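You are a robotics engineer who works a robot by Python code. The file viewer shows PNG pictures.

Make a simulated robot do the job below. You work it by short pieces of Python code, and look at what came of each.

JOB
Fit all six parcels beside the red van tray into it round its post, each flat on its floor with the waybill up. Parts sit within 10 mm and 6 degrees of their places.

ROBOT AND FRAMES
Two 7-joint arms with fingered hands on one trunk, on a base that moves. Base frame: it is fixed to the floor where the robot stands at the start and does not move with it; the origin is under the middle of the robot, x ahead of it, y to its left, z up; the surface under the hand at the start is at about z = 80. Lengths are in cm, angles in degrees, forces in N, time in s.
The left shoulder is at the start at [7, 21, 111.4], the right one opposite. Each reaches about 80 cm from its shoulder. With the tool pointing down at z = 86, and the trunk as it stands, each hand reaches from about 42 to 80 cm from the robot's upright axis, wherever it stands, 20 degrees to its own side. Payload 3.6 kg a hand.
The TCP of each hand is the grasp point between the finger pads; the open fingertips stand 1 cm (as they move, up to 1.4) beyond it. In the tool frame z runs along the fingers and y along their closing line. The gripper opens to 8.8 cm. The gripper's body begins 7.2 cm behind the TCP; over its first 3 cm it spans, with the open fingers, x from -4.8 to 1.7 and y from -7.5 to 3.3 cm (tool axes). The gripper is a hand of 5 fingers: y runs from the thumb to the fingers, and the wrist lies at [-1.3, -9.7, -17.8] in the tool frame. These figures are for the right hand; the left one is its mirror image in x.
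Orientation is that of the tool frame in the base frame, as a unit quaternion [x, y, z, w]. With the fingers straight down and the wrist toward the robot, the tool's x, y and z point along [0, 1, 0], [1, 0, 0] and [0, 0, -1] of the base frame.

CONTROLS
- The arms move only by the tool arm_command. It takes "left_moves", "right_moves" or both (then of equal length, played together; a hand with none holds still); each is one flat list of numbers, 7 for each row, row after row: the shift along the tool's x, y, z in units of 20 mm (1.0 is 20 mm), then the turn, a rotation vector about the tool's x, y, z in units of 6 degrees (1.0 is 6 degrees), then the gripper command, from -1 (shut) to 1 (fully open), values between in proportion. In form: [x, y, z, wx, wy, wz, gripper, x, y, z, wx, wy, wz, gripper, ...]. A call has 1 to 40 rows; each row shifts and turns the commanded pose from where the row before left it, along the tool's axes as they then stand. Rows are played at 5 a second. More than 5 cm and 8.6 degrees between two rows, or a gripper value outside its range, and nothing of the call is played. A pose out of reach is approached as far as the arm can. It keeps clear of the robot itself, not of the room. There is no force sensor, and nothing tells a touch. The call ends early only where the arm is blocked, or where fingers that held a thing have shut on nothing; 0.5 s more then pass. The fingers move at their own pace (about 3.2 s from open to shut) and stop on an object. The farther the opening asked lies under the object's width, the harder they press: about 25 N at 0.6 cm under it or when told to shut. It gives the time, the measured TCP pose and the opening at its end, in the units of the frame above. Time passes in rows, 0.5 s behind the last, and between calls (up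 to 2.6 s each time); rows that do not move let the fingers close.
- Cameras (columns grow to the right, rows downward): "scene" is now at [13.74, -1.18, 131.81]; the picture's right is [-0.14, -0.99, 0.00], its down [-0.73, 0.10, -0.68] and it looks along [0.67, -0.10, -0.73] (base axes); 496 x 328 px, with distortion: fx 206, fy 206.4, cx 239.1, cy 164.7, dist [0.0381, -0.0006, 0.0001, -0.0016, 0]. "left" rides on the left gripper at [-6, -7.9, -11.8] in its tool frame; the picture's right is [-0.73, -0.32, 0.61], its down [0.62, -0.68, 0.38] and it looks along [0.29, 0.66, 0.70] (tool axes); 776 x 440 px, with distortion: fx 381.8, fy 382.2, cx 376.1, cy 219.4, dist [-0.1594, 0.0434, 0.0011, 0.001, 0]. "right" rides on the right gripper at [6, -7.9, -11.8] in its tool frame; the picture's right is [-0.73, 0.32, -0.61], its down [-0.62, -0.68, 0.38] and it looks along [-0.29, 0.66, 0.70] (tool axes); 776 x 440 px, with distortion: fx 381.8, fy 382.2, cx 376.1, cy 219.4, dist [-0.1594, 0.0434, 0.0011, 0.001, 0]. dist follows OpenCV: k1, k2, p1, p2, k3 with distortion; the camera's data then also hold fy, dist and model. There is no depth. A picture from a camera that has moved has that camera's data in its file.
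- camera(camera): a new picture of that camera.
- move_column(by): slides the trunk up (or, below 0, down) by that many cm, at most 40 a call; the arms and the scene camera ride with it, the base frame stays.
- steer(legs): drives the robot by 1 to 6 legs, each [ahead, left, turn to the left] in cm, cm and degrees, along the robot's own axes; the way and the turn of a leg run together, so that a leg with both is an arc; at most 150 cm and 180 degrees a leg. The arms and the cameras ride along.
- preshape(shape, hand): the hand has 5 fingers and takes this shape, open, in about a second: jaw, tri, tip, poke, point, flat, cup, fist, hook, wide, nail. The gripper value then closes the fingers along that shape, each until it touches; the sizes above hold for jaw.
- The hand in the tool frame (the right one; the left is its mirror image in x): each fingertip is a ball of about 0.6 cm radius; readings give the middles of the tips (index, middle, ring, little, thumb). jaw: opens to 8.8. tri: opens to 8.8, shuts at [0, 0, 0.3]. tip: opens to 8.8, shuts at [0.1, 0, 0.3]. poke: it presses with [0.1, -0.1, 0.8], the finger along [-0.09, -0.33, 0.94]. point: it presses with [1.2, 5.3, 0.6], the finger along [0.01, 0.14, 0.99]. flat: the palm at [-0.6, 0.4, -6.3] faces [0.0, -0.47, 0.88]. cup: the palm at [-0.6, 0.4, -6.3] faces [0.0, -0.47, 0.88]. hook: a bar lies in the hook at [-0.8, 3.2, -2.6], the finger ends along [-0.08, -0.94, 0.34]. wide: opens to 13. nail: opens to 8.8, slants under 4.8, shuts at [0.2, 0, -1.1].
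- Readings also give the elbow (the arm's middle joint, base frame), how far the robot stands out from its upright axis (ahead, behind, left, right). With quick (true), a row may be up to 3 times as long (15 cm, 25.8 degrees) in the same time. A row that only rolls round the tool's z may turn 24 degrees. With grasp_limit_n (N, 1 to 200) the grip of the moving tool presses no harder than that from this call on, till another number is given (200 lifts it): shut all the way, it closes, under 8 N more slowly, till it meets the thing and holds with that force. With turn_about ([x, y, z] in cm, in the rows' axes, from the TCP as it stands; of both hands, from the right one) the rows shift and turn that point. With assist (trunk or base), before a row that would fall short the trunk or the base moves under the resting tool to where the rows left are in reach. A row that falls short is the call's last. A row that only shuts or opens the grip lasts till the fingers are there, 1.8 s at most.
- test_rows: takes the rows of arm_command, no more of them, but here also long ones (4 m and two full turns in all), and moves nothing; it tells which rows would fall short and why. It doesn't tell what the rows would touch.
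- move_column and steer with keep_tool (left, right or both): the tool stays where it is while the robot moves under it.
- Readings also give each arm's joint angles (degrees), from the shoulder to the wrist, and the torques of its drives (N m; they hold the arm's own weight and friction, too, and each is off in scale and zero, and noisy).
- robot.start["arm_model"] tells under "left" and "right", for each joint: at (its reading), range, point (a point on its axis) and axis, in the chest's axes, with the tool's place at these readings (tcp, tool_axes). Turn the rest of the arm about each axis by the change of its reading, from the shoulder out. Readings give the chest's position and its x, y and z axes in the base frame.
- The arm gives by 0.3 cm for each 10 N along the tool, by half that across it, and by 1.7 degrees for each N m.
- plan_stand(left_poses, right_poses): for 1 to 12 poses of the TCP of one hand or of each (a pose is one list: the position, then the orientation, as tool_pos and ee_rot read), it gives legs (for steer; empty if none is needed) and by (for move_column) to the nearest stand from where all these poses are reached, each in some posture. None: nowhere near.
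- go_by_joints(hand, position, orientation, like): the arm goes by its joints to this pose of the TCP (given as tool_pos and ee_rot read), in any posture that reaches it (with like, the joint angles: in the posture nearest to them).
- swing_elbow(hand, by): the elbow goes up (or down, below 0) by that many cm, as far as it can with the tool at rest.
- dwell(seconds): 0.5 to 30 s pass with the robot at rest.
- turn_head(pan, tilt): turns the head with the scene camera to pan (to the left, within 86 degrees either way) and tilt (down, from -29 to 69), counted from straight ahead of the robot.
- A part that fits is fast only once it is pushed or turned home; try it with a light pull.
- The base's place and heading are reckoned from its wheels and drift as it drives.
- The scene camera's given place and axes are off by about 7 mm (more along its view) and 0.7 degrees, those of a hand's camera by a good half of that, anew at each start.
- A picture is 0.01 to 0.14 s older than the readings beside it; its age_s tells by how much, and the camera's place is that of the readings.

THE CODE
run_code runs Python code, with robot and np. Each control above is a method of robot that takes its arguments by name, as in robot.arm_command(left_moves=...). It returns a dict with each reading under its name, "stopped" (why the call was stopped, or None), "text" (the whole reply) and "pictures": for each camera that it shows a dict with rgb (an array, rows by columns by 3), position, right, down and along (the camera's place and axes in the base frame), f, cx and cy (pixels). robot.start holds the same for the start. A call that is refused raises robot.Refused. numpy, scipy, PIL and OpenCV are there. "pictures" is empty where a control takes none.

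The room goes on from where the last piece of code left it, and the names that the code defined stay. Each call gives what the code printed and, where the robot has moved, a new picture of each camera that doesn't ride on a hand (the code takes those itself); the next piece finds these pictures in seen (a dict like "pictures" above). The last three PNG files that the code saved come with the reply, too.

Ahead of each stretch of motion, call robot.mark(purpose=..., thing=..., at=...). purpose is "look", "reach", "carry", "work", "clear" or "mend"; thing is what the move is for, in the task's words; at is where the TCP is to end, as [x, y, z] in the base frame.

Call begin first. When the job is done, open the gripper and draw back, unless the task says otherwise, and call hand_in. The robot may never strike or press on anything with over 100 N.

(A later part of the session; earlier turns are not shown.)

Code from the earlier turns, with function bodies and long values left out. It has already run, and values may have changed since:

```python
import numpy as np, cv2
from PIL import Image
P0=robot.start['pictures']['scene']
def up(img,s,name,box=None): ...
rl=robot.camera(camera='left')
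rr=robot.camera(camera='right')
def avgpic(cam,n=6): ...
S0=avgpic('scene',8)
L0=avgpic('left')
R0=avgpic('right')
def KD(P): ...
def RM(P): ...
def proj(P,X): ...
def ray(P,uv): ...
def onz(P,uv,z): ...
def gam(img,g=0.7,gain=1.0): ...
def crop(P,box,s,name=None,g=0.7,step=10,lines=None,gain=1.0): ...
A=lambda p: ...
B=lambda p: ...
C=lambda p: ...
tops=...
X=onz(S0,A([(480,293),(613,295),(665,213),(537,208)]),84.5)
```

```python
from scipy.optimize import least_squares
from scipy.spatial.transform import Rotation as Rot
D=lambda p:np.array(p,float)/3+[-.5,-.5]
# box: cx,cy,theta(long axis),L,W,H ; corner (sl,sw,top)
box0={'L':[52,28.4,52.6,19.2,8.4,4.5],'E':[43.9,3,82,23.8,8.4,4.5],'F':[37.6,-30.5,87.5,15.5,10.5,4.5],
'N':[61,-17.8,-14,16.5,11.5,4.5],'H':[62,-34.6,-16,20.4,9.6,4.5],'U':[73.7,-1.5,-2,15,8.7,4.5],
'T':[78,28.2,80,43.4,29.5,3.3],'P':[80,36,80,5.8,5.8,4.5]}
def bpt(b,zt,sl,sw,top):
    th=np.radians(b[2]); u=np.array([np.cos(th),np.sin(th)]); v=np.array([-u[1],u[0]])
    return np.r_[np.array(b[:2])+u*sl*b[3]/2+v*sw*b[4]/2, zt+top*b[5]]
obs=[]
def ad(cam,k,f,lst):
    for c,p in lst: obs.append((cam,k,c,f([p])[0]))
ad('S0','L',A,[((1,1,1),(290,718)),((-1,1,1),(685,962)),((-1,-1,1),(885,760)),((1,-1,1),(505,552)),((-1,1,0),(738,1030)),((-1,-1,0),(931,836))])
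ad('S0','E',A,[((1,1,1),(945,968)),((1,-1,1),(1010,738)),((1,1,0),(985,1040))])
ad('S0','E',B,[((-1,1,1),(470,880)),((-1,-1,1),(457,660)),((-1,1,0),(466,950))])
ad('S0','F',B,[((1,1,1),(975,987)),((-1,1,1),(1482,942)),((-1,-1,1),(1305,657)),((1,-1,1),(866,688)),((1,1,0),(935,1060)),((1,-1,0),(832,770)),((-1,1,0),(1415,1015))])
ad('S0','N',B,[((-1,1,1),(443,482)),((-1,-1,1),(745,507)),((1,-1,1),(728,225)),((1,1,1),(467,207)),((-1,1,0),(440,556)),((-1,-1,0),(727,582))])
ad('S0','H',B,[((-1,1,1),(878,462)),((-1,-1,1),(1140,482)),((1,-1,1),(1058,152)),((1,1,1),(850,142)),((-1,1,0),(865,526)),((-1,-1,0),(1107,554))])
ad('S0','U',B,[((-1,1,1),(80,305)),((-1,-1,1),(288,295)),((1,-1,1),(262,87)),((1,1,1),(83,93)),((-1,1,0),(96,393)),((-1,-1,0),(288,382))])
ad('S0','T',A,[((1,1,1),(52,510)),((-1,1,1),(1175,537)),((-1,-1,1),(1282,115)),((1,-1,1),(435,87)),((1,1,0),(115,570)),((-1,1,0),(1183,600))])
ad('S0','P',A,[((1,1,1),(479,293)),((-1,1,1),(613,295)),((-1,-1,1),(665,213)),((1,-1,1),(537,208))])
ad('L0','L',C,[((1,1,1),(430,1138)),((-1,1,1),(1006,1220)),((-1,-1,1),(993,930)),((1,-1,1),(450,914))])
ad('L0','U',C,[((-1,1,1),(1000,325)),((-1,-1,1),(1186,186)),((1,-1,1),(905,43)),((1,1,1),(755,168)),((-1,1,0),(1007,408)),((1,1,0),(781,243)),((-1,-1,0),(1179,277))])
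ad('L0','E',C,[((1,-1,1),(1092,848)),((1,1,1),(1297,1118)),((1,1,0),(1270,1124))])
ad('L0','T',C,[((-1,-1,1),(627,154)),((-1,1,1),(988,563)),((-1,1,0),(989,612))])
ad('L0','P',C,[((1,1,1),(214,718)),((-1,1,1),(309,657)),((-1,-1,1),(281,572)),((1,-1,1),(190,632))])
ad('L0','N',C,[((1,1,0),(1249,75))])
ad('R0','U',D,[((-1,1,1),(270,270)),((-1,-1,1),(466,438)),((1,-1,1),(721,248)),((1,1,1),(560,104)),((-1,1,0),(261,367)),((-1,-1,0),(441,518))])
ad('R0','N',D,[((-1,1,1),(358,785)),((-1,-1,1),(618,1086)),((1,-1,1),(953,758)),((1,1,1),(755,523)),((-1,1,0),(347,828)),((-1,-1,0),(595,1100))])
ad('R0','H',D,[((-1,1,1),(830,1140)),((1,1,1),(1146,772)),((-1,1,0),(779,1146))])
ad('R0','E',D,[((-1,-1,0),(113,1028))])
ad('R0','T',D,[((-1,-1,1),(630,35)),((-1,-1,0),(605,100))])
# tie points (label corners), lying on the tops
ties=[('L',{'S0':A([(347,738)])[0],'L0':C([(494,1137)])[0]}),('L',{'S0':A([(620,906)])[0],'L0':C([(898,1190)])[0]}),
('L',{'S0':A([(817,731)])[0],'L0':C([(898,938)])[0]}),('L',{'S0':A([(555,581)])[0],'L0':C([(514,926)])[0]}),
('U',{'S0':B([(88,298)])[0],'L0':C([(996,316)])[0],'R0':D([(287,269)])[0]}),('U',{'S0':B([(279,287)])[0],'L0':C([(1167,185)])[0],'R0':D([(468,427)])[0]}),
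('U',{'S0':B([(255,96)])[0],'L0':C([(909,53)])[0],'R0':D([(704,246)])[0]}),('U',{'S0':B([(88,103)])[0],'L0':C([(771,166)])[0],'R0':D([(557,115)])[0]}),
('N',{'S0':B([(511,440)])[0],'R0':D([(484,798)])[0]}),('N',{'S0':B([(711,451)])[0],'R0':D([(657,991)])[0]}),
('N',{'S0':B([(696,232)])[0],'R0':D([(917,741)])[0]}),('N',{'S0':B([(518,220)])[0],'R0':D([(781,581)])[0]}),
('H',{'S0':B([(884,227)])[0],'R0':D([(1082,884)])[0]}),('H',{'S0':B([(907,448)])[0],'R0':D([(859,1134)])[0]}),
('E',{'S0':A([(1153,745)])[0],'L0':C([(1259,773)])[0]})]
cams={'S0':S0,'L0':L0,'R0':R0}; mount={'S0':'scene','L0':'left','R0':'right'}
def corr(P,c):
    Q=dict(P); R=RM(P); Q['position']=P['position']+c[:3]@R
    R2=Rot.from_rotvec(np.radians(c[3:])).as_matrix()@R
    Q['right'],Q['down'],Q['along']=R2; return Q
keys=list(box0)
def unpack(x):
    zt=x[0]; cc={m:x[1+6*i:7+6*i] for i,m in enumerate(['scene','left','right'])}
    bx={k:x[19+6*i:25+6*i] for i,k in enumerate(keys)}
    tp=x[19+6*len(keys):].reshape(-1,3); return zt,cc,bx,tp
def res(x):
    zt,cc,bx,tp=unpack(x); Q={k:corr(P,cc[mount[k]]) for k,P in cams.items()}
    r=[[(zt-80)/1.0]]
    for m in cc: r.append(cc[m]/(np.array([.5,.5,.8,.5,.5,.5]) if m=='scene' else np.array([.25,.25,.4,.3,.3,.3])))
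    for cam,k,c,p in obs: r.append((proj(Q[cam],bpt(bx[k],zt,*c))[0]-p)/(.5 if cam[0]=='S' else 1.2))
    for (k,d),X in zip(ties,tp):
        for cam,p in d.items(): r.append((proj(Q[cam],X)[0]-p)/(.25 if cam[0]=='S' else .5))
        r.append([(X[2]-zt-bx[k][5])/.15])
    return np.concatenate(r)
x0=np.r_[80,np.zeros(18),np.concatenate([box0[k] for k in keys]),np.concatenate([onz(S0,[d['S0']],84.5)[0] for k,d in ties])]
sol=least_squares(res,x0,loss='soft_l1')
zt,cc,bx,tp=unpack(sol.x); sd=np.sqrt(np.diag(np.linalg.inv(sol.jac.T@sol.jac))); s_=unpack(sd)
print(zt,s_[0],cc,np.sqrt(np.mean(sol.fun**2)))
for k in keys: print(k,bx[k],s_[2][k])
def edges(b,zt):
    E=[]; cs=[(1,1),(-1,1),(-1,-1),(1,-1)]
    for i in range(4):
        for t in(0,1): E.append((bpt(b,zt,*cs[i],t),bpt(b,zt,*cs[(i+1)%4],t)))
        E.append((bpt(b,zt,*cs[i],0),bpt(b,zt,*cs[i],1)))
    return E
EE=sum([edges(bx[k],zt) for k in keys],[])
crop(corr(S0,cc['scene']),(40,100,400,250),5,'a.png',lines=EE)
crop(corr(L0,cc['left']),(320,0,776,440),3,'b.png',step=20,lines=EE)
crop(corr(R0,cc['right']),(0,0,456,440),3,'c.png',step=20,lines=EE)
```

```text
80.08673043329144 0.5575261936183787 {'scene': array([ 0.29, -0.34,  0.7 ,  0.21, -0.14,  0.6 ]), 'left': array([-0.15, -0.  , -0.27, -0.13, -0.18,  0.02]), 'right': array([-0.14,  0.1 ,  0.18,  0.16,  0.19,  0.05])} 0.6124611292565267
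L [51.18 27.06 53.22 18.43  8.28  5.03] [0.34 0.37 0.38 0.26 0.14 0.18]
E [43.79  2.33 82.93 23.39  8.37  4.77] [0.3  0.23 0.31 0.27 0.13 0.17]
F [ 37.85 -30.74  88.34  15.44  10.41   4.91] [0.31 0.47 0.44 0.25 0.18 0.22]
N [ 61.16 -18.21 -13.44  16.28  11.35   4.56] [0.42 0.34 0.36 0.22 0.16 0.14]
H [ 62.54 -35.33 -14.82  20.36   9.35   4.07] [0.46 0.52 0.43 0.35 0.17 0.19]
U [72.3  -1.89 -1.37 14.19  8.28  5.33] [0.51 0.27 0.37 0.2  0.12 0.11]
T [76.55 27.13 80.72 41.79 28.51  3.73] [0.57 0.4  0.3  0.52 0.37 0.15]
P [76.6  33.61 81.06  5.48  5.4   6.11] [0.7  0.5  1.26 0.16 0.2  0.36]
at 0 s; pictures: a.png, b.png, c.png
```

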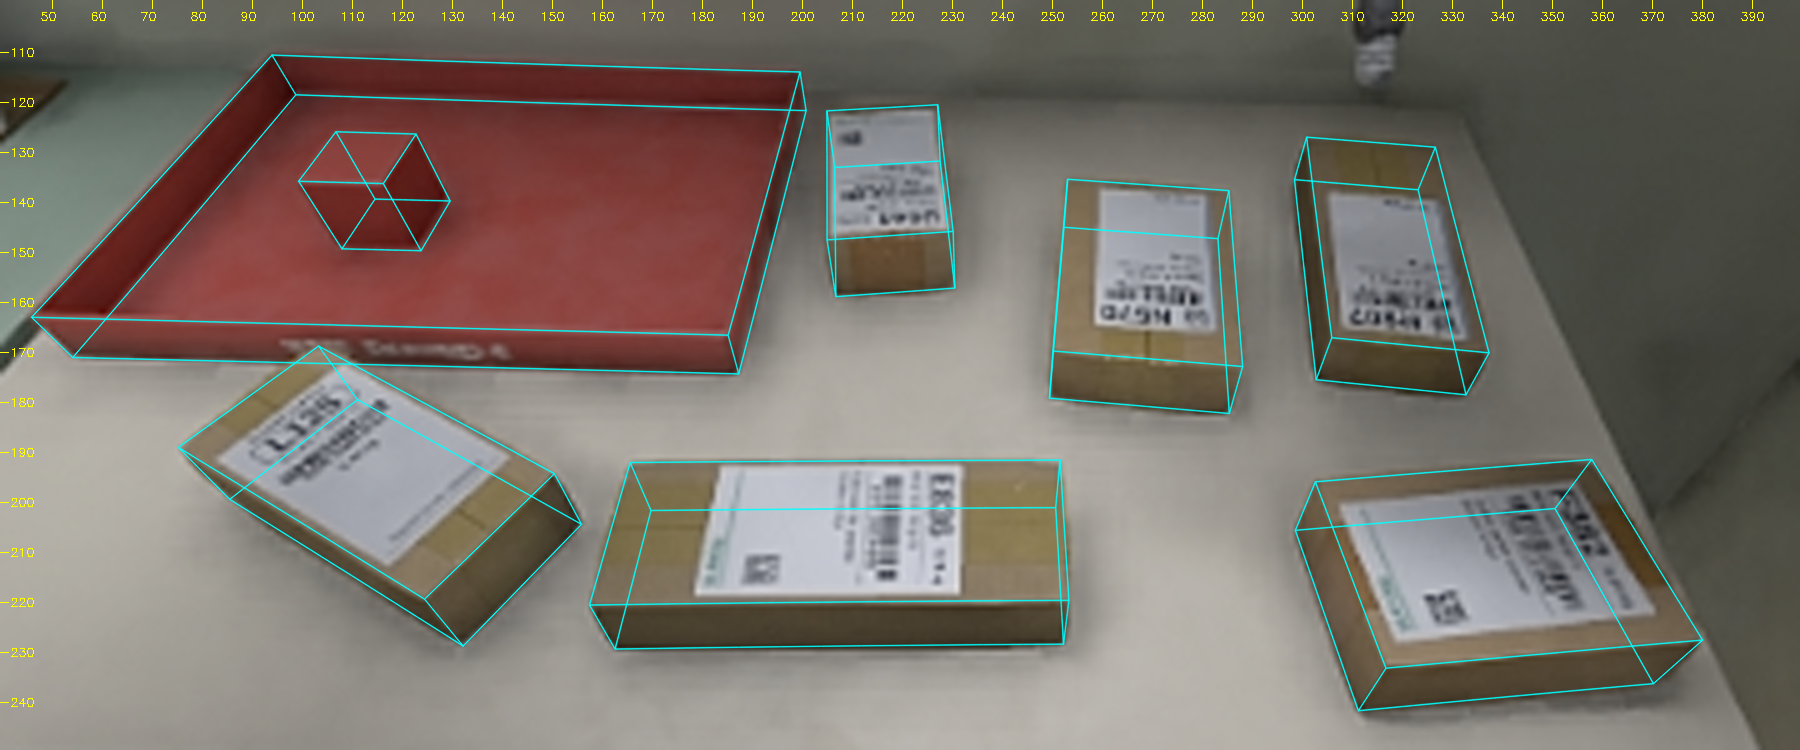

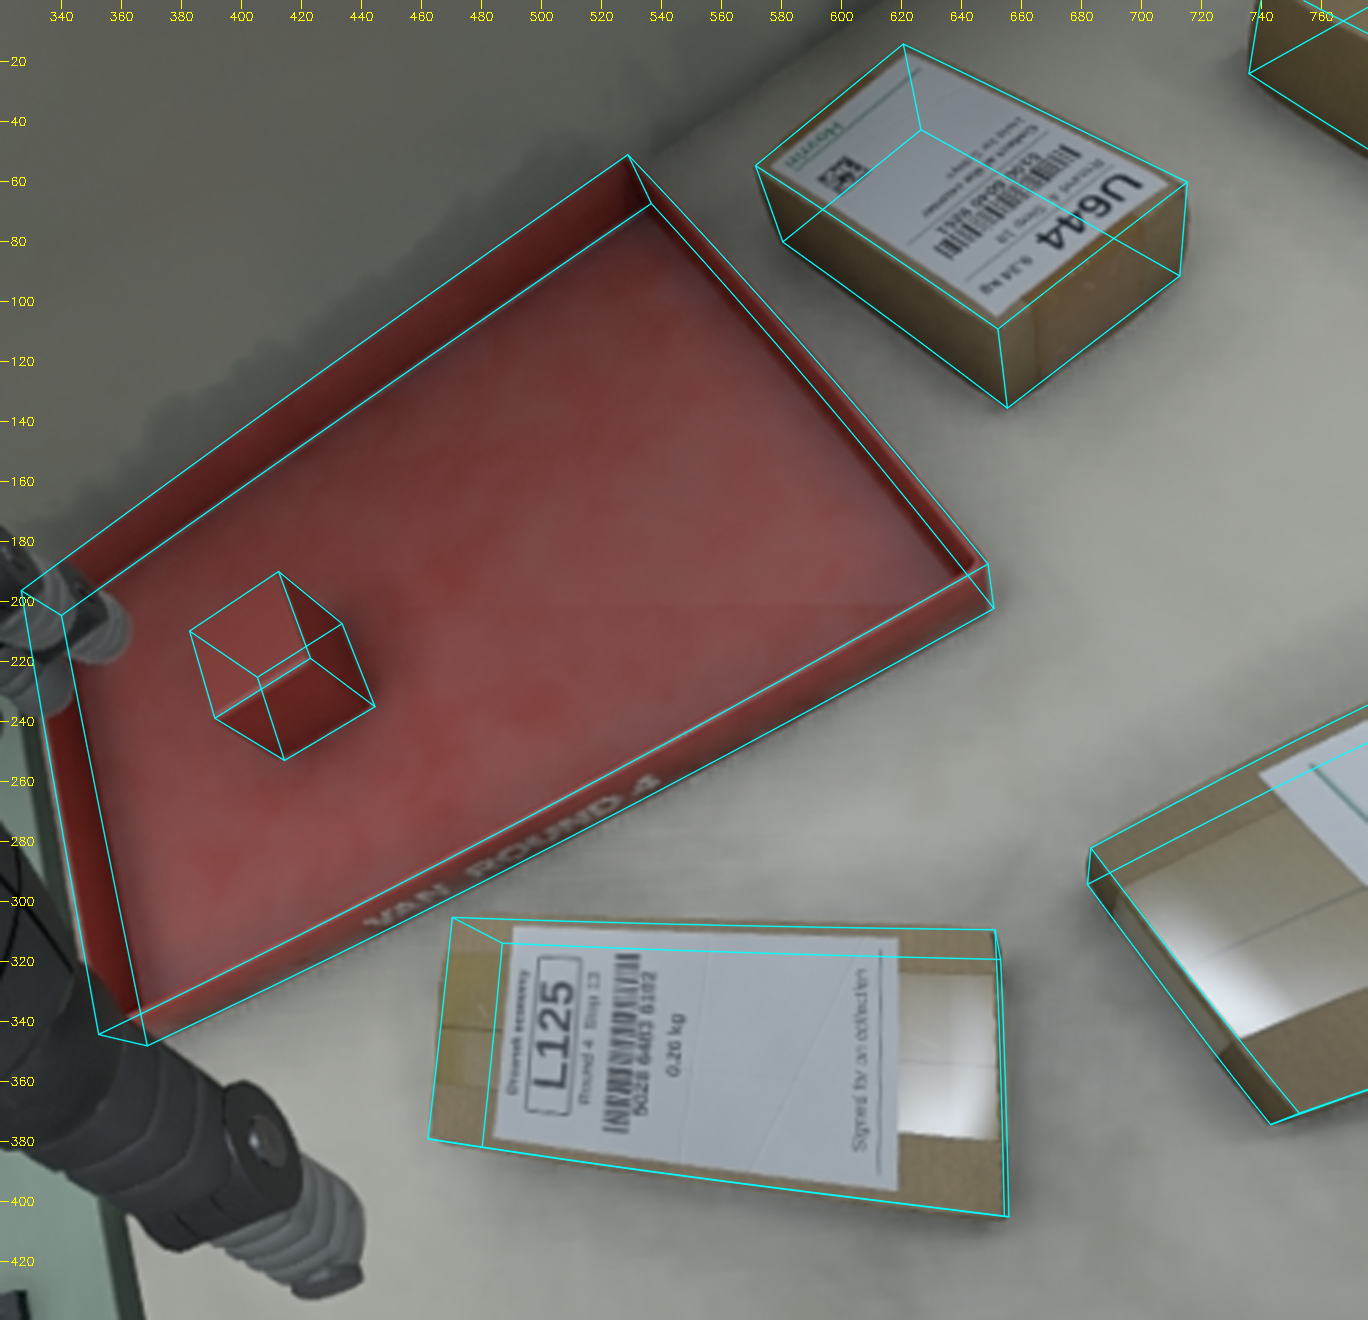

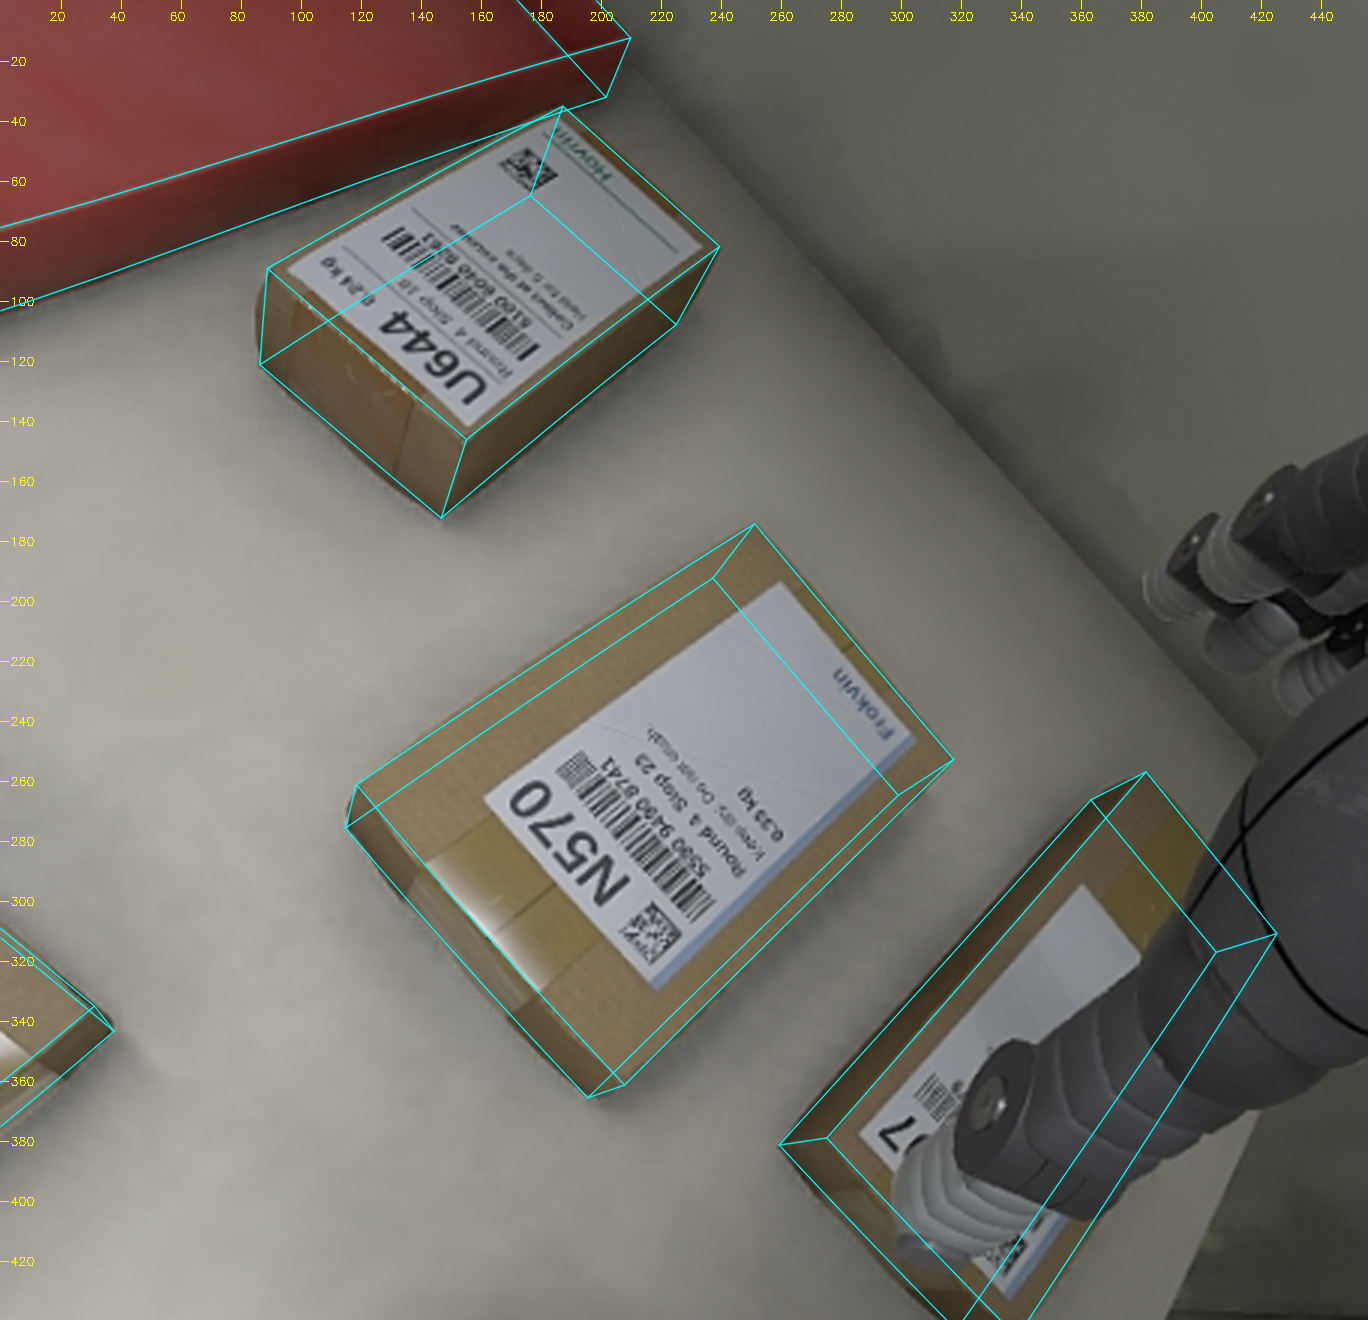

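```python
Sc=corr(S0,cc['scene'])
crop(Sc,(0,220,496,328),3,'a.png',g=0.5,step=20)
print('table',onz(Sc,[(0,251.5),(200,253),(397,261.5),(332,122),(236,119),(47,164)],zt))
print('feet',onz(Sc,[(298,305),(131,299),(110,299),(240,327),(100,327)],0))
AM=robot.start['arm_model']
def fk(h,q):
    m=AM[h]; R=np.eye(3); t=np.zeros(3); pts=[];axs=[]
    for i in range(7):
        p=np.array(m['point'][i]); a=np.array(m['axis'][i]); a=a/np.linalg.norm(a)
        pts.append(R@p+t); axs.append(R@a)
        Ri=Rot.from_rotvec(a*np.radians(q[i]-m['at'][i])).as_matrix()
        t=t+R@(p-Ri@p); R=R@Ri
    return R@np.array(m['tcp'])+t, R@np.array(m['tool_axes']).T, np.array(pts), np.array(axs)
def Ryaw(yaw):
    return Rot.from_euler('z',yaw,degrees=True).as_matrix()@np.array([[0,1,0],[1,0,0],[0,0,-1.]])
def pose(p,yaw): return [float(v) for v in np.r_[p,Rot.from_matrix(Ryaw(yaw)).as_quat()]]
cell={'N':(8.5,22,0),'F':(5.5,8,90),'H':(21.5,5,0),'U':(24.5,14.5,0),'L':(36.5,9.5,90),'E':(29,23.5,0)}
T=bx['T']; th=np.radians(T[2]); uu=np.array([np.cos(th),np.sin(th)]); ww=np.array([uu[1],-uu[0]])
tgt={k:T[:2]+uu*(20.5-a)+ww*(b-14) for k,(a,b,r) in cell.items()}
print(tgt)
for k,h,y0,y1 in [('N','left',-103.4,-9.3),('N','right',76.6,-9.3),('F','right',-1.7,80.7),('F','left',-1.7,-99.3),('E','left',-7,-9.3),('E','right',-7,-9.3),('L','left',-36.8,-99.3),('H','right',75.2,-9.3),('H','left',-104.8,-9.3),('U','left',-91.4,-9.3),('U','right',88.6,-9.3)]:
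    ps=[pose(np.r_[bx[k][:2],84],y0),pose(np.r_[tgt[k],84.5],y1)]
    out=[]
    for s in([ps[0]],[ps[1]],ps):
        try:
            r=robot.plan_stand(**{h+'_poses':s}); out.append(r['text'].replace('\n',' '))
        except robot.Refused as e: out.append(str(e))
    print(k,h,out)
```

```text
table [[ 41.01  50.47  80.09]
 [ 33.72   4.85  80.09]
 [ 26.07 -41.    80.09]
 [ 80.21 -50.12  80.09]
 [ 87.37 -10.6   80.09]
 [ 69.32  53.52  80.09]]
feet [[ 30.41 -36.47   0.  ]
 [ 45.29  50.91   0.  ]
 [ 46.99  61.69   0.  ]
 [ 25.58  -4.85   0.  ]
 [ 35.75  62.92   0.  ]]
{'N': array([86.38, 37.69]), 'F': array([73.04, 42.9 ]), 'H': array([67.5, 27.6]), 'U': array([76.4, 23.1]), 'L': array([69.53, 12.07]), 'E': array([84.55, 17.21])}
N left ['legs: [[22.5, 0.0, 0.0]] by: 0.0', 'legs: [[30.0, 0.0, 0.0]] by: 0.0', 'legs: [[30.0, 0.0, 0.0]] by: 0.0']
N right ['legs: [[7.5, 0.0, 0.0]] by: 0.0', 'legs: [[37.5, 22.5, 0.0]] by: 0.0', 'legs: [[37.5, 22.5, 0.0]] by: 0.0']
F right ['legs: [] by: 0.0', 'legs: [[30.0, 22.5, 0.0]] by: 0.0', 'legs: [[30.0, 22.5, 0.0]] by: 0.0']
F left ['legs: [[0.0, -7.5, 0.0], [0.0, 0.0, -15.0]] by: 0.0', 'legs: [[30.0, 7.5, 0.0]] by: 0.0', 'legs: [[22.5, 7.5, 0.0], [0.0, 0.0, -60.0]] by: 0.0']
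E left ['legs: [] by: 0.0', 'legs: [[22.5, 0.0, 0.0]] by: 0.0', 'legs: [[15.0, 7.5, 0.0], [0.0, 0.0, -15.0]] by: 0.0']
E right ['legs: [] by: 0.0', 'legs: [[30.0, 15.0, 0.0]] by: 0.0', 'legs: [[37.5, 22.5, 0.0]] by: 20.0']
L left ['legs: [] by: 0.0', 'legs: [[22.5, 0.0, 0.0]] by: 0.0', 'legs: [[22.5, -7.5, 0.0]] by: 0.0']
H right ['legs: [[15.0, 0.0, 0.0]] by: 0.0', 'legs: [[22.5, 15.0, 0.0]] by: 0.0', 'legs: [[30.0, 15.0, 0.0]] by: 0.0']
H left ['legs: [[30.0, -7.5, 0.0], [0.0, 0.0, -15.0]] by: 0.0', 'legs: [[7.5, 0.0, 0.0]] by: 0.0', 'legs: [[30.0, -7.5, 0.0], [0.0, 0.0, -15.0]] by: 0.0']
U left ['legs: [[22.5, 0.0, 0.0]] by: 0.0', 'legs: [[15.0, 0.0, 0.0]] by: 0.0', 'legs: [[22.5, 0.0, 0.0]] by: 0.0']
U right ['legs: [[22.5, 0.0, 0.0]] by: 0.0', 'legs: [[22.5, 15.0, 0.0]] by: 0.0', 'legs: [[22.5, 15.0, 0.0]] by: 0.0']
at 0 s; pictures: scene, a.png
```

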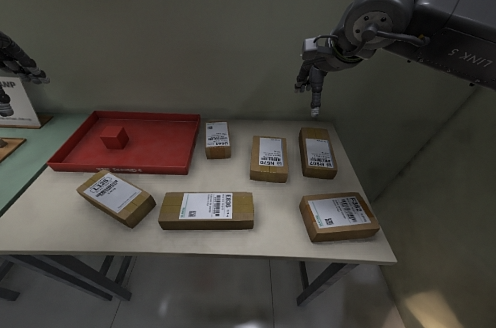

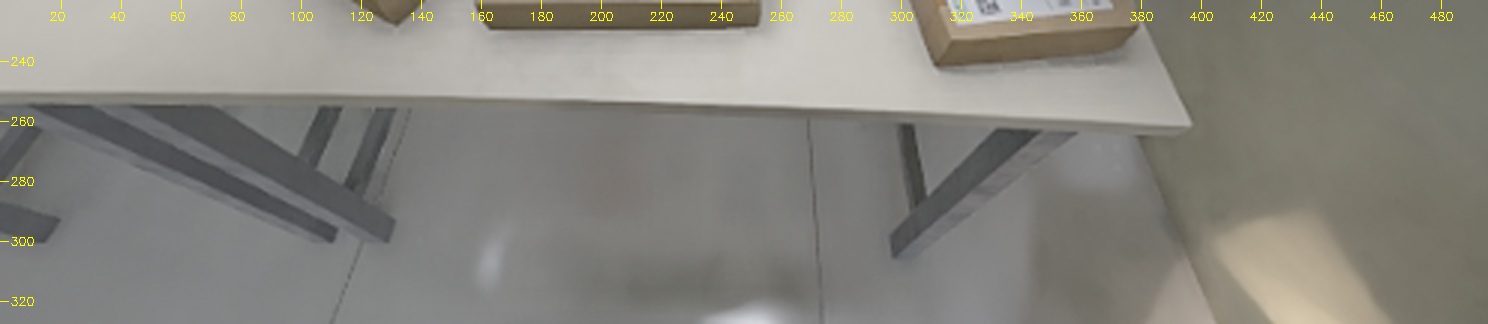

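```python
print('right wall',onz(Sc,[(380,266),(404,326)],0))
def Rq(q): return Rot.from_quat(q).as_matrix()
def rows_between(p0,R0_,wps):
    out=[];p=np.array(p0,float);R=R0_
    for p1,R1,g in wps:
        out+=list(R.T@(np.array(p1)-p)/2)+list(Rot.from_matrix(R.T@R1).as_rotvec(degrees=True)/6)+[g]; p=np.array(p1,float);R=R1
    return [float(v) for v in out]
st=robot.start
for x in(68,72,76,80):
    r=robot.test_rows(left_moves=rows_between(st['left_tool_pos'],Rq(st['left_ee_rot']),[([x,21,92],Ryaw(0),1),([x,21,84],Ryaw(0),1)]))
    print(x,r['text'])
print(r.keys())
for h in AM:
    p,R,pts,axs=fk(h,AM[h]['at']); print(pts, np.linalg.norm(pts[3]-pts[1]),np.linalg.norm(pts[5]-pts[3]))
    q=list(AM[h]['at']);q[3]=2; pts=fk(h,q)[2]; print(np.linalg.norm(pts[5]-pts[1]))
```

```text
right wall [[ 42.99 -90.89   0.  ]
 [ 16.27 -85.73   0.  ]]
68 left hand would fall short: row 1, 2 (row 1: joint 1, 2 at its end (1 is at the shoulder); short by 2.3 cm and 0.0 degrees; another posture of the arm reaches the last pose; with assist the robot looks for a place from which the rows are in reach)
left fingertips at the last pose, as now bent (base frame): [[72.7, 20.5, 83.8], [72.8, 21.9, 83.7], [72.8, 23.3, 84.0], [72.6, 24.6, 85.6], [62.8, 21.0, 83.9]]
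72 left hand would fall short: row 1, 2 (row 1: joint 1, 2 at its end (1 is at the shoulder); short by 6.2 cm and 0.0 degrees; another posture of the arm reaches the last pose; with assist the robot looks for a place from which the rows are in reach)
left fingertips at the last pose, as now bent (base frame): [[76.7, 20.5, 83.8], [76.8, 21.9, 83.7], [76.8, 23.3, 84.0], [76.6, 24.6, 85.6], [66.8, 21.0, 83.9]]
76 left hand would fall short: row 1, 2 (row 1: joint 1, 2 at its end (1 is at the shoulder); short by 10.0 cm and 0.0 degrees; another posture of the arm reaches the last pose; with assist the robot looks for a place from which the rows are in reach)
left fingertips at the last pose, as now bent (base frame): [[80.7, 20.5, 83.8], [80.8, 21.9, 83.7], [80.8, 23.3, 84.0], [80.6, 24.6, 85.6], [70.8, 21.0, 83.9]]
80 left hand would fall short: row 1, 2 (row 1: joint 1, 2 at its end (1 is at the shoulder); short by 13.9 cm and 0.0 degrees; no clear posture reaches the last pose from here; it does with the base 10.0 cm ahead and 0.0 to the left; with assist the robot looks for a place from which the rows are in reach)
left fingertips at the last pose, as now bent (base frame): [[84.7, 20.5, 83.8], [84.8, 21.9, 83.7], [84.8, 23.3, 84.0], [84.6, 24.6, 85.6], [74.8, 21.0, 83.9]]
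dict_keys(['stopped', 'text', 'left hand would fall short', 'left fingertips at the last pose, as now bent (base frame)', 'pictures'])
[[ 6.73 14.23  0.03]
 [ 6.73 21.02  0.03]
 [ 8.3  28.21  5.55]
 [14.62 43.98 19.01]
 [23.5  40.3  20.7 ]
 [39.5  28.64 20.4 ]
 [42.84 28.64 16.03]] 30.81645826502455 29.261956530621802
59.88787594254599
[[  6.73 -14.24   0.03]
 [  6.73 -21.04   0.03]
 [ 11.34 -28.74   2.06]
 [ 24.35 -45.12   7.72]
 [ 31.55 -39.2   10.62]
 [ 42.21 -23.05  14.8 ]
 [ 45.54 -23.05  10.42]] 30.81309624169567 29.260739908621584
59.88258975827541
at 0 s; pictures: scene
```

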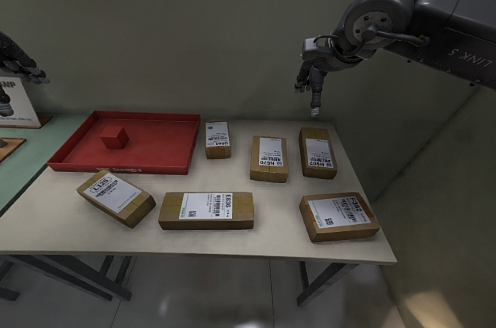

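```python
robot.mark(purpose='look',thing='table edge and red van tray',at=st['right_tool_pos'])
st=robot.turn_head(pan=0,tilt=65)
print(st['text'])
S1=avgpic('scene',8); print(S1['position'],S1['along'])
crop(S1,(0,0,496,328),3,'a.png',g=0.55,step=20)
```

```text
t: 1.2
left_tool_pos: [49.91, 27.45, 113.89]
left_ee_rot: [0.707, 0.707, -0.001, 0.0]
left_width: 8.77
left_shape: jaw
left_fingertips: [[-0.5, 4.9, 0.24], [0.92, 5.0, 0.33], [2.29, 5.02, 0.02], [3.52, 4.73, -1.56], [0.03, -5.02, 0.08]]
left_joint angles: [-16.0, 128.6, 34.1, 109.2, 104.9, -60.0, 42.8]
left_joint torques: [7.17, 6.37, 4.59, -3.17, -0.19, 0.4, 0.07]
left_elbow: [14.86, 44.04, 130.23]
right_tool_pos: [52.73, -21.71, 108.19]
right_ee_rot: [0.707, 0.708, -0.001, 0.0]
right_width: 8.74
right_shape: jaw
right_fingertips: [[0.48, 4.86, 0.23], [-0.91, 5.08, 0.27], [-2.27, 4.99, 0.04], [-3.58, 4.74, -1.56], [0.02, -5.06, 0.02]]
right_joint angles: [113.7, 56.7, -91.5, 111.4, -101.5, 81.0, -124.4]
right_joint torques: [10.74, -2.27, 5.78, -1.65, -0.34, -0.33, -0.02]
right_elbow: [24.65, -45.05, 118.81]
trunk travel left (down, up): [-64.9, 29.1]
robot x, y, heading: [0.09, 0.21, -0.1]
stands out: [58.9, 26.7, 51.9, 51.6]
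chest position: [0.28, 0.09, 111.27]
chest axes: [[1.0, 0.0, -0.0024], [0.0, 1.0, -0.0001], [0.0024, 0.0001, 1.0]]
head pan, tilt: [-0.1, 64.9]
[ 11.74   0.   129.47] [ 0.42 -0.   -0.91]
at 1 s; pictures: scene, a.png
```

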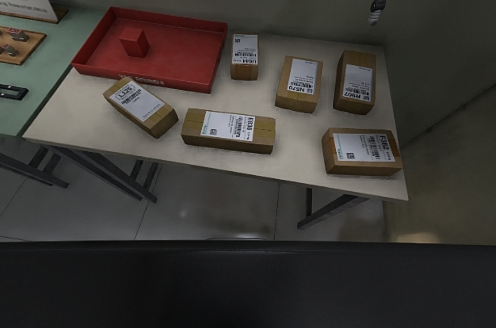

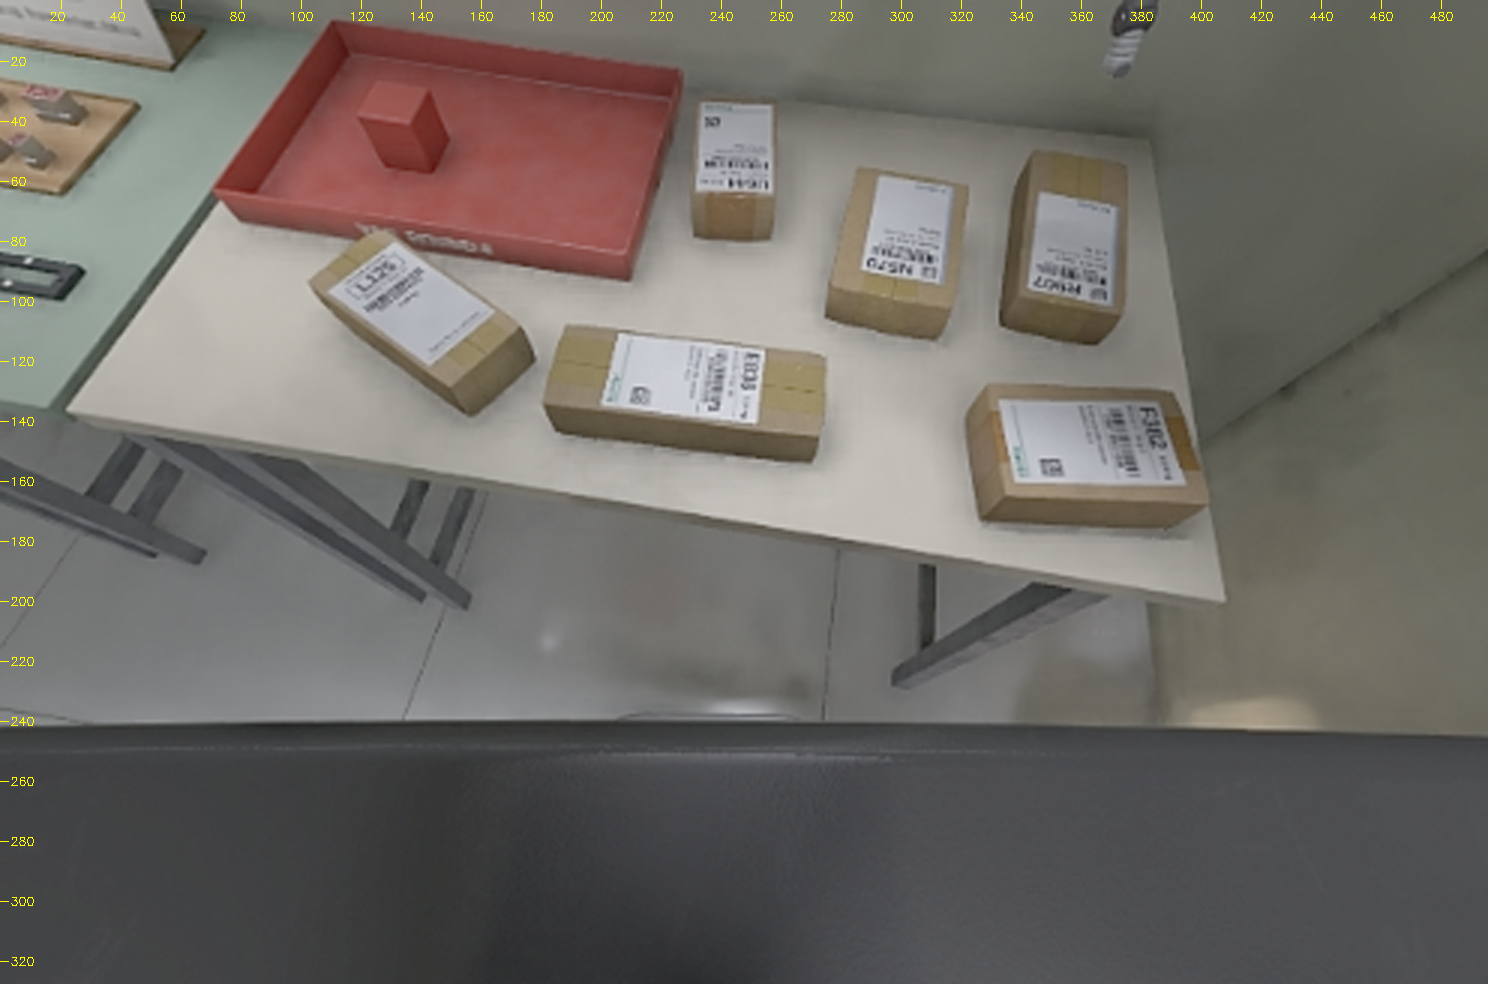

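```python
TH=-9.3
Rz=lambda a:Rot.from_euler('z',a,degrees=True).as_matrix()
def t2b(w,u,z=0): return Rz(TH)@np.array([w,u,z],float)
def _rv(a,t):
    K=np.array([[0,-a[2],a[1]],[a[2],0,-a[0]],[-a[1],a[0],0]]); return np.eye(3)+np.sin(t)*K+(1-np.cos(t))*K@K
_AM={h:(np.array(m['point']),np.array(m['axis'])/np.linalg.norm(m['axis'],axis=1)[:,None],np.array(m['at']),np.array(m['tcp']),np.array(m['tool_axes']).T,np.array(m['range'])) for h,m in AM.items()}
def fk(h,q):
    P_,A_,at,tcp,ta,_=_AM[h]; R=np.eye(3); t=np.zeros(3); pts=np.zeros((7,3));axs=np.zeros((7,3))
    for i in range(7):
        pts[i]=R@P_[i]+t; axs[i]=R@A_[i]; Ri=_rv(A_[i],np.radians(q[i]-at[i]))
        t=t+R@(P_[i]-Ri@P_[i]); R=R@Ri
    return R@tcp+t,R@ta,pts,axs
def ik(h,p,R,q0,it=80):
    rg=_AM[h][5]; q=np.array(q0,float)
    for i in range(it):
        pp,RR,pts,axs=fk(h,q)
        e=np.r_[(p-pp)/30,Rot.from_matrix(R@RR.T).as_rotvec()]
        J=np.r_[np.cross(axs,pp-pts).T/30,axs.T]
        Ji=J.T@np.linalg.inv(J@J.T+1e-3*np.eye(6))
        g=(np.exp(-(q-rg[:,0])/15)-np.exp(-(rg[:,1]-q)/15))*(0.5 if i<it-8 else 0)
        n=np.linalg.svd(J)[2][-1]
        dq=np.degrees(Ji@e+n*(n@g)); dq*=min(1,15/max(1e-6,np.abs(dq).max()))
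        q=np.clip(q+dq,rg[:,0],rg[:,1])
    pp,RR,pts,axs=fk(h,q); err=np.linalg.norm(p-pp)+np.linalg.norm(Rot.from_matrix(R@RR.T).as_rotvec())*30
    return q,err,np.minimum(q-rg[:,0],rg[:,1]-q).min(),pts[3]
def chestrel(stand,p,yaw):
    w,u,hd,dz=stand; o=t2b(w,u,111.27+dz); Rb=Rz(TH+hd)
    return Rb.T@(np.array(p)-o)-[.2,0,0],Rb.T@Ryaw(yaw)
seeds={'left':[[70,40,-60,80,105,-60,43],[70,40,-60,80,-75,60,-137]],'right':[[70,40,-60,80,-101,60,-124],[70,40,-60,80,79,-60,56]]}
def show(stand,items):
    print('stand',stand)
    for nm,h,p,yaw in items:
        for z in(84,92):
            s=''
            for sd_ in seeds[h]:
                q,e,m,el=ik(h,*chestrel(stand,np.r_[p[:2],z],yaw),sd_)
                s+=f' | {np.round(q).astype(int)} e{e:.1f} m{m:.0f} el{np.round(el).astype(int)}'
            print(nm,h[0],z,s)
show((0,0,9.3,0),[('Lp','left',bx['L'],-36.8),('Ep','right',bx['E'],-7),('Ep','left',bx['E'],-7),('Fp','right',bx['F'],-1.7)])
show((15,28,0,0),[('Et','right',tgt['E'],-9.3),('Lt','left',tgt['L'],-99.3)])
show((15,14,0,0),[('Np','left',bx['N'],-103.4),('Nt','left',tgt['N'],-9.3),('Hp','right',bx['H'],75.2),('Ht','right',tgt['H'],-9.3),('Up','left',bx['U'],-91.4),('Ut','left',tgt['U'],-9.3),('Fp','right',bx['F'],-1.7)])
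show((14,36,0,0),[('Ft','right',tgt['F'],80.7),('Ut','left',tgt['U'],-9.3)])
```

```text
stand (0, 0, 9.3, 0)
Lp l 84  | [ 72  70 -85 106  80 -43   0] e0.0 m38 el[19 49 -4] | [  93   69 -111  106  -96   35 -172] e3.5 m0 el[20 49  0]
Lp l 92  | [ 90  72 -92 109  89 -50   1] e0.0 m31 el[19 49  0] | [  93   72  -97  109  -91   49 -172] e4.2 m0 el[19 49  0]
Ep r 84  | [ 113    1 -129  115 -120   66  -48] e0.0 m15 el[ 36 -19  10] | [ 111    2 -128  115   59  -68  131] e0.0 m13 el[ 36 -20  10]
Ep r 92  | [ 126    3 -125  118 -106   63  -55] e0.0 m18 el[ 32 -20  17] | [ 126    4 -125  118   73  -64  124] e0.0 m17 el[ 33 -21  17]
Ep l 84  | [ 106   20 -126  124   45  -66  114] e0.0 m15 el[36 29  7] | [ 107   19 -127  124 -135   65  -65] e0.0 m16 el[36 29  7]
Ep l 92  | [ 121   21 -124  127   60  -62  109] e0.0 m17 el[33 30 14] | [ 122   20 -124  127 -119   61  -70] e0.0 m17 el[33 29 14]
Fp r 84  | [  44   92  -68  141 -145   55 -110] e0.0 m3 el[  9 -52   0] | [ 42  92 -66 141  35 -55  70] e0.0 m3 el[  9 -52   0]
Fp r 92  | [  26  100  -34  144 -125   58 -116] e0.7 m0 el[  7 -52   5] | [ 28 100 -36 144  56 -59  64] e0.7 m0 el[  7 -52   4]
stand (15, 28, 0, 0)
Et r 84  | [  90    3 -111   60 -116   55 -108] e0.0 m26 el[ 38 -20  -1] | [  88    4 -107   60   61  -57   71] e0.0 m24 el[ 37 -20  -2]
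Et r 92  | [ 101    4 -113   63 -105   58 -110] e0.0 m23 el[ 37 -20   5] | [ 100    4 -111   63   73  -59   69] e0.0 m22 el[ 37 -21   4]
Lt l 84  | [ 83  19 -98  80 109 -48 -40] e0.0 m33 el[36 28 -4] | [  71   17  -78   77  -87   61 -172] e26.7 m0 el[35 27 -9]
Lt l 92  | [ 94  20 -98  83 116 -52 -37] e0.0 m29 el[36 29  2] | [  77   18  -73   80  -85   69 -172] e23.5 m0 el[36 28 -6]
stand (15, 14, 0, 0)
Np l 84  | [ 80 -10 -95  56 105 -50 -36] e0.0 m13 el[36 13 -5] | [  74  -12  -82   51  -88   58 -172] e26.5 m0 el[35 12 -8]
Np l 92  | [ 91  -9 -95  60 112 -54 -33] e0.0 m14 el[37 13  0] | [  81  -11  -78   56  -86   64 -172] e23.0 m0 el[36 12 -4]
Nt l 84  | [ 80  55 -92  73  72 -44  26] e0.0 m37 el[26 45 -4] | [  88   55 -105   73 -103   39 -152] e0.0 m20 el[27 44 -1]
Nt l 92  | [ 94  57 -99  76  79 -50  25] e0.0 m31 el[26 45  1] | [  98   56 -106   76  -99   48 -155] e0.0 m17 el[26 45  2]
Hp r 84  | [  64   43  -39   20  -67   81 -172] e75.2 m0 el[ 29 -41  -8] | [  86   60 -103   62  135  -74  -94] e0.0 m7 el[ 24 -46  -2]
Hp r 92  | [  78   41  -38    5  -65   81 -172] e82.9 m0 el[ 31 -40  -3] | [ 101   62 -111   65  137  -79  -89] e0.0 m2 el[ 24 -47   2]
Ht r 84  | [  90  -23 -111   62 -119   74  -81] e5.7 m0 el[34 -7 -1] | [  89  -23 -110   62   60  -75   98] e5.3 m0 el[34 -7 -1]
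Ht r 92  | [ 106  -23 -110   66 -104   73  -83] e4.9 m0 el[33 -7  6] | [ 105  -23 -110   66   76  -73   97] e4.8 m0 el[33 -7  6]
Up l 84  | [ 82  16 -96  68 109 -49 -40] e0.0 m32 el[37 27 -4] | [  72   13  -76   64  -87   61 -172] e27.3 m0 el[36 25 -9]
Up l 92  | [ 92  17 -97  71 115 -53 -36] e0.0 m28 el[37 27  1] | [  79   15  -73   68  -85   67 -172] e24.0 m0 el[37 26 -5]
Ut l 84  | [  89   51 -106  105   49  -56   70] e0.0 m25 el[28 43 -1] | [  92   51 -110  105 -131   54 -109] e0.0 m27 el[28 43  0]
Ut l 92  | [ 104   52 -112  107   61  -59   66] e0.0 m22 el[27 44  4] | [ 106   52 -113  107 -118   58 -113] e0.0 m23 el[27 43  5]
Fp r 84  | [  55  122  -94  143 -137   23 -137] e0.0 m1 el[ -5 -49   8] | [ 44 122 -87 143  32 -19  56] e0.0 m1 el[ -3 -49  10]
Fp r 92  | [  28  140  -65  144 -118    6 -138] e4.2 m0 el[ -2 -43  20] | [ 65 132 -81 144  81 -34  15] e4.0 m0 el[-10 -46   8]
stand (14, 36, 0, 0)
Ft r 84  | [  74   -6  -82   55  -88   58 -172] e25.7 m0 el[ 36 -15  -8] | [ 81  -4 -95  58 105 -50 -36] e0.0 m19 el[ 37 -16  -5]
Ft r 92  | [  81   -5  -78   59  -86   64 -172] e22.4 m0 el[ 37 -16  -4] | [ 91  -3 -96  62 113 -53 -32] e0.0 m20 el[ 37 -17   0]
Ut l 84  | [  97   12 -117   89   57  -60   93] e0.0 m21 el[37 25  2] | [  98   11 -119   88 -122   59  -86] e0.0 m22 el[37 25  3]
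Ut l 92  | [ 109   12 -118   91   69  -60   89] e0.0 m21 el[36 25  9] | [ 110   12 -119   91 -110   59  -91] e0.0 m22 el[36 25  9]
at 1 s; pictures: none, as the robot has not moved
```

```python
seeds={'left':[[70,40,-60,80,105,-60,43]]}
show((9,8,-8,0),[('Et','left',tgt['E'],-9.3),('Lp','left',bx['L'],-36.8),('Lt','left',tgt['L'],-99.3)])
show((10,5,0,0),[('Et','left',tgt['E'],-9.3),('Lp','left',bx['L'],-36.8),('Lt','left',tgt['L'],-99.3)])
show((10,3,-33,0),[('Np','left',bx['N'],-103.4),('Nt','left',tgt['N'],-9.3),('Hp','left',bx['H'],-104.8),('Ht','left',tgt['H'],-9.3),('Up','left',bx['U'],-91.4),('Ut','left',tgt['U'],-9.3),('Fp','left',bx['F'],-1.7)])
show((12,0,-20,0),[('Np','left',bx['N'],-103.4),('Nt','left',tgt['N'],-9.3),('Hp','left',bx['H'],-104.8),('Ht','left',tgt['H'],-9.3),('Up','left',bx['U'],-91.4),('Ut','left',tgt['U'],-9.3),('Fp','left',bx['F'],-1.7)])
show((11,25,-15,0),[('Ft','left',tgt['F'],-99.3)])
q0=np.array(st['left_joint angles'])
for nm,yaw in(('E',-7),('L',-36.8)):
  q1=ik('left',*chestrel((0,0,9.3,0),np.r_[bx[nm][:2],95],yaw),seeds['left'][0])[0]
  print(q1)
  for s in np.linspace(0,1,11):
    p,R,pts,_=fk('left',q0+(q1-q0)*s); print(p+[0,0,111.3],R[:,2],pts[3])
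```

```text
stand (9, 8, -8, 0)
Et l 84  | [ 83  44 -97  67  66 -47  42] e0.0 m34 el[30 40 -3]
Et l 92  | [  96   46 -103   70   74  -52   40] e0.0 m29 el[30 41  2]
Lp l 84  | [ 40 106 -72 142  45 -30  43] e0.0 m2 el[ 4 51  5]
Lp l 92  | [ 50 114 -62 144  74 -37  26] e2.4 m0 el[ 0 50  8]
Lt l 84  | [ 83  51 -97  77 123 -59 -69] e0.0 m22 el[28 43 -3]
Lt l 92  | [  96   52 -102   81  128  -64  -64] e0.0 m17 el[28 44  2]
stand (10, 5, 0, 0)
Et l 84  | [ 82  34 -96  58  70 -46  34] e0.0 m35 el[34 36 -4]
Et l 92  | [  94   36 -102   61   78  -51   33] e0.0 m30 el[33 37  1]
Lp l 84  | [ 41  98 -67 137  58 -33  27] e0.0 m7 el[ 6 52  2]
Lp l 92  | [ 44 105 -53 140  79 -41  18] e0.0 m4 el[ 4 51  5]
Lt l 84  | [ 84  41 -98  70 126 -62 -74] e0.0 m19 el[32 39 -3]
Lt l 92  | [  95   43 -102   73  131  -67  -70] e0.0 m14 el[31 40  2]
stand (10, 3, -33, 0)
Np l 84  | [ 78  60 -92 102  97 -45 -26] e0.0 m36 el[24 46 -4]
Np l 92  | [ 94  62 -97 105 104 -51 -23] e0.0 m30 el[24 47  1]
Nt l 84  | [ 64  97 -94  54 126 -33 -24] e0.0 m38 el[ 6 52  0]
Nt l 92  | [ 57 102 -74  58 114 -44 -16] e0.0 m37 el[ 4 52  3]
Hp l 84  | [ 81  27 -93  63 107 -48 -35] e0.0 m33 el[35 32 -4]
Hp l 92  | [ 92  28 -97  67 112 -52 -31] e0.0 m29 el[35 33  1]
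Ht l 84  | [ 46 126 -91 120  41 -18  73] e0.0 m21 el[-4 48 11]
Ht l 92  | [ 60 134 -84 123  77 -33  36] e0.0 m13 el[-10  45  10]
Up l 84  | [ 59  80 -71  93 112 -51 -49] e0.0 m30 el[14 51 -3]
Up l 92  | [ 78  83 -79  96 113 -60 -43] e0.0 m21 el[13 51 -1]
Ut l 84  | [ 42 111 -77 105  61 -26  56] e0.0 m36 el[ 2 51  7]
Ut l 92  | [ 48 118 -69 108  78 -36  40] e0.0 m29 el[-1 49  9]
Fp l 84  | [ 116  -16 -129  101   90  -73  151] e0.0 m7 el[33 10 11]
Fp l 92  | [ 131  -15 -126  104  102  -71  143] e0.0 m8 el[30 11 18]
stand (12, 0, -20, 0)
Np l 84  | [ 82  45 -97  98 100 -45 -29] e0.0 m36 el[30 41 -3]
Np l 92  | [  95   46 -100  101  108  -49  -27] e0.0 m32 el[30 41  2]
Nt l 84  | [ 53  80 -65  49 105 -42 -19] e0.0 m39 el[14 51 -4]
Nt l 92  | [ 71  84 -70  53  97 -53 -14] e0.0 m28 el[13 51 -1]
Hp l 84  | [ 81  11 -94  56 109 -50 -40] e0.0 m31 el[37 24 -5]
Hp l 92  | [ 91  12 -96  60 114 -54 -36] e0.0 m27 el[37 25  0]
Ht l 84  | [ 44 114 -78 118  54 -25  56] e0.0 m26 el[ 0 50  7]
Ht l 92  | [ 53 120 -71 121  76 -36  36] e0.0 m23 el[-3 49  9]
Up l 84  | [ 77  65 -90  89 113 -52 -51] e0.0 m29 el[22 48 -3]
Up l 92  | [ 93  67 -97  91 117 -58 -46] e0.0 m23 el[21 48  1]
Ut l 84  | [ 45  96 -66 102  63 -38  44] e0.0 m42 el[ 7 52  1]
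Ut l 92  | [ 41 101 -51 105  74 -46  37] e0.0 m35 el[ 6 52  4]
Fp l 84  | [ 113  -23 -122   99   85  -78  149] e1.3 m0 el[32  7  9]
Fp l 92  | [ 131  -23 -118  102  100  -73  141] e0.0 m0 el[28  7 17]
stand (11, 25, -15, 0)
Ft l 84  | [ 75  79 -90  83 127 -67 -84] e0.0 m14 el[15 51 -2]
Ft l 92  | [  98   82 -102   86  127  -76  -77] e0.0 m5 el[14 51  0]
[ 125.93   21.52 -122.37  127.06   66.64  -61.03  105.78]
[ 49.31  27.42 114.03] [ 0. -0. -1.] [14.63 43.97 19.02]
[ 47.6  35.1 112.8] [ 0.06 -0.15 -0.99] [ 9.94 47.7  15.12]
[ 46.4   38.45 109.25] [ 0.11 -0.33 -0.94] [ 7.58 50.28  9.65]
[ 46.68  37.13 105.03] [ 0.12 -0.5  -0.86] [ 8.   51.57  3.83]
[ 48.01  31.7  101.8 ] [ 0.08 -0.63 -0.77] [11.06 51.51 -1.04]
[ 49.09  23.53 100.31] [-0.01 -0.7  -0.71] [16.02 50.14 -3.89]
[ 48.75  14.47 100.06] [-0.11 -0.7  -0.7 ] [21.79 47.59 -4.08]
[46.78  6.47 99.8 ] [-0.2  -0.62 -0.76] [27.14 44.06 -1.55]
[44.2   1.21 98.55] [-0.22 -0.47 -0.86] [30.96 39.79  3.26]
[42.7  -0.26 96.45] [-0.15 -0.25 -0.96] [32.5  35.02  9.49]
[43.59  2.33 95.03] [-0. -0. -1.] [31.44 29.98 16.11]
[ 96.76  71.68 -95.5  109.15  91.96 -53.28   0.72]
[ 49.31  27.42 114.03] [ 0. -0. -1.] [14.63 43.97 19.02]
[ 48.11  34.24 113.98] [ 0.04 -0.01 -1.  ] [10.84 46.2  17.31]
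[ 46.58  39.42 112.54] [ 0.06 -0.05 -1.  ] [ 7.92 48.11 14.68]
[ 45.39  42.66 109.92] [ 0.06 -0.1  -0.99] [ 6.09 49.64 11.43]
[ 44.93  43.85 106.64] [ 0.06 -0.15 -0.99] [ 5.48 50.77  7.95]
[ 45.31  43.12 103.26] [ 0.05 -0.2  -0.98] [ 6.08 51.48  4.66]
[ 46.35  40.81 100.29] [ 0.03 -0.23 -0.97] [ 7.74 51.76  1.93]
[47.7  37.41 98.  ] [ 0.   -0.23 -0.97] [10.22 51.64  0.07]
[49.04 33.55 96.44] [-0.02 -0.19 -0.98] [13.18 51.14 -0.71]
[50.14 29.89 95.5 ] [-0.02 -0.11 -0.99] [16.25 50.33 -0.31]
[50.98 27.06 95.03] [-0. -0. -1.] [19.07 49.23  1.25]
at 1 s; pictures: none, as the robot has not moved
```

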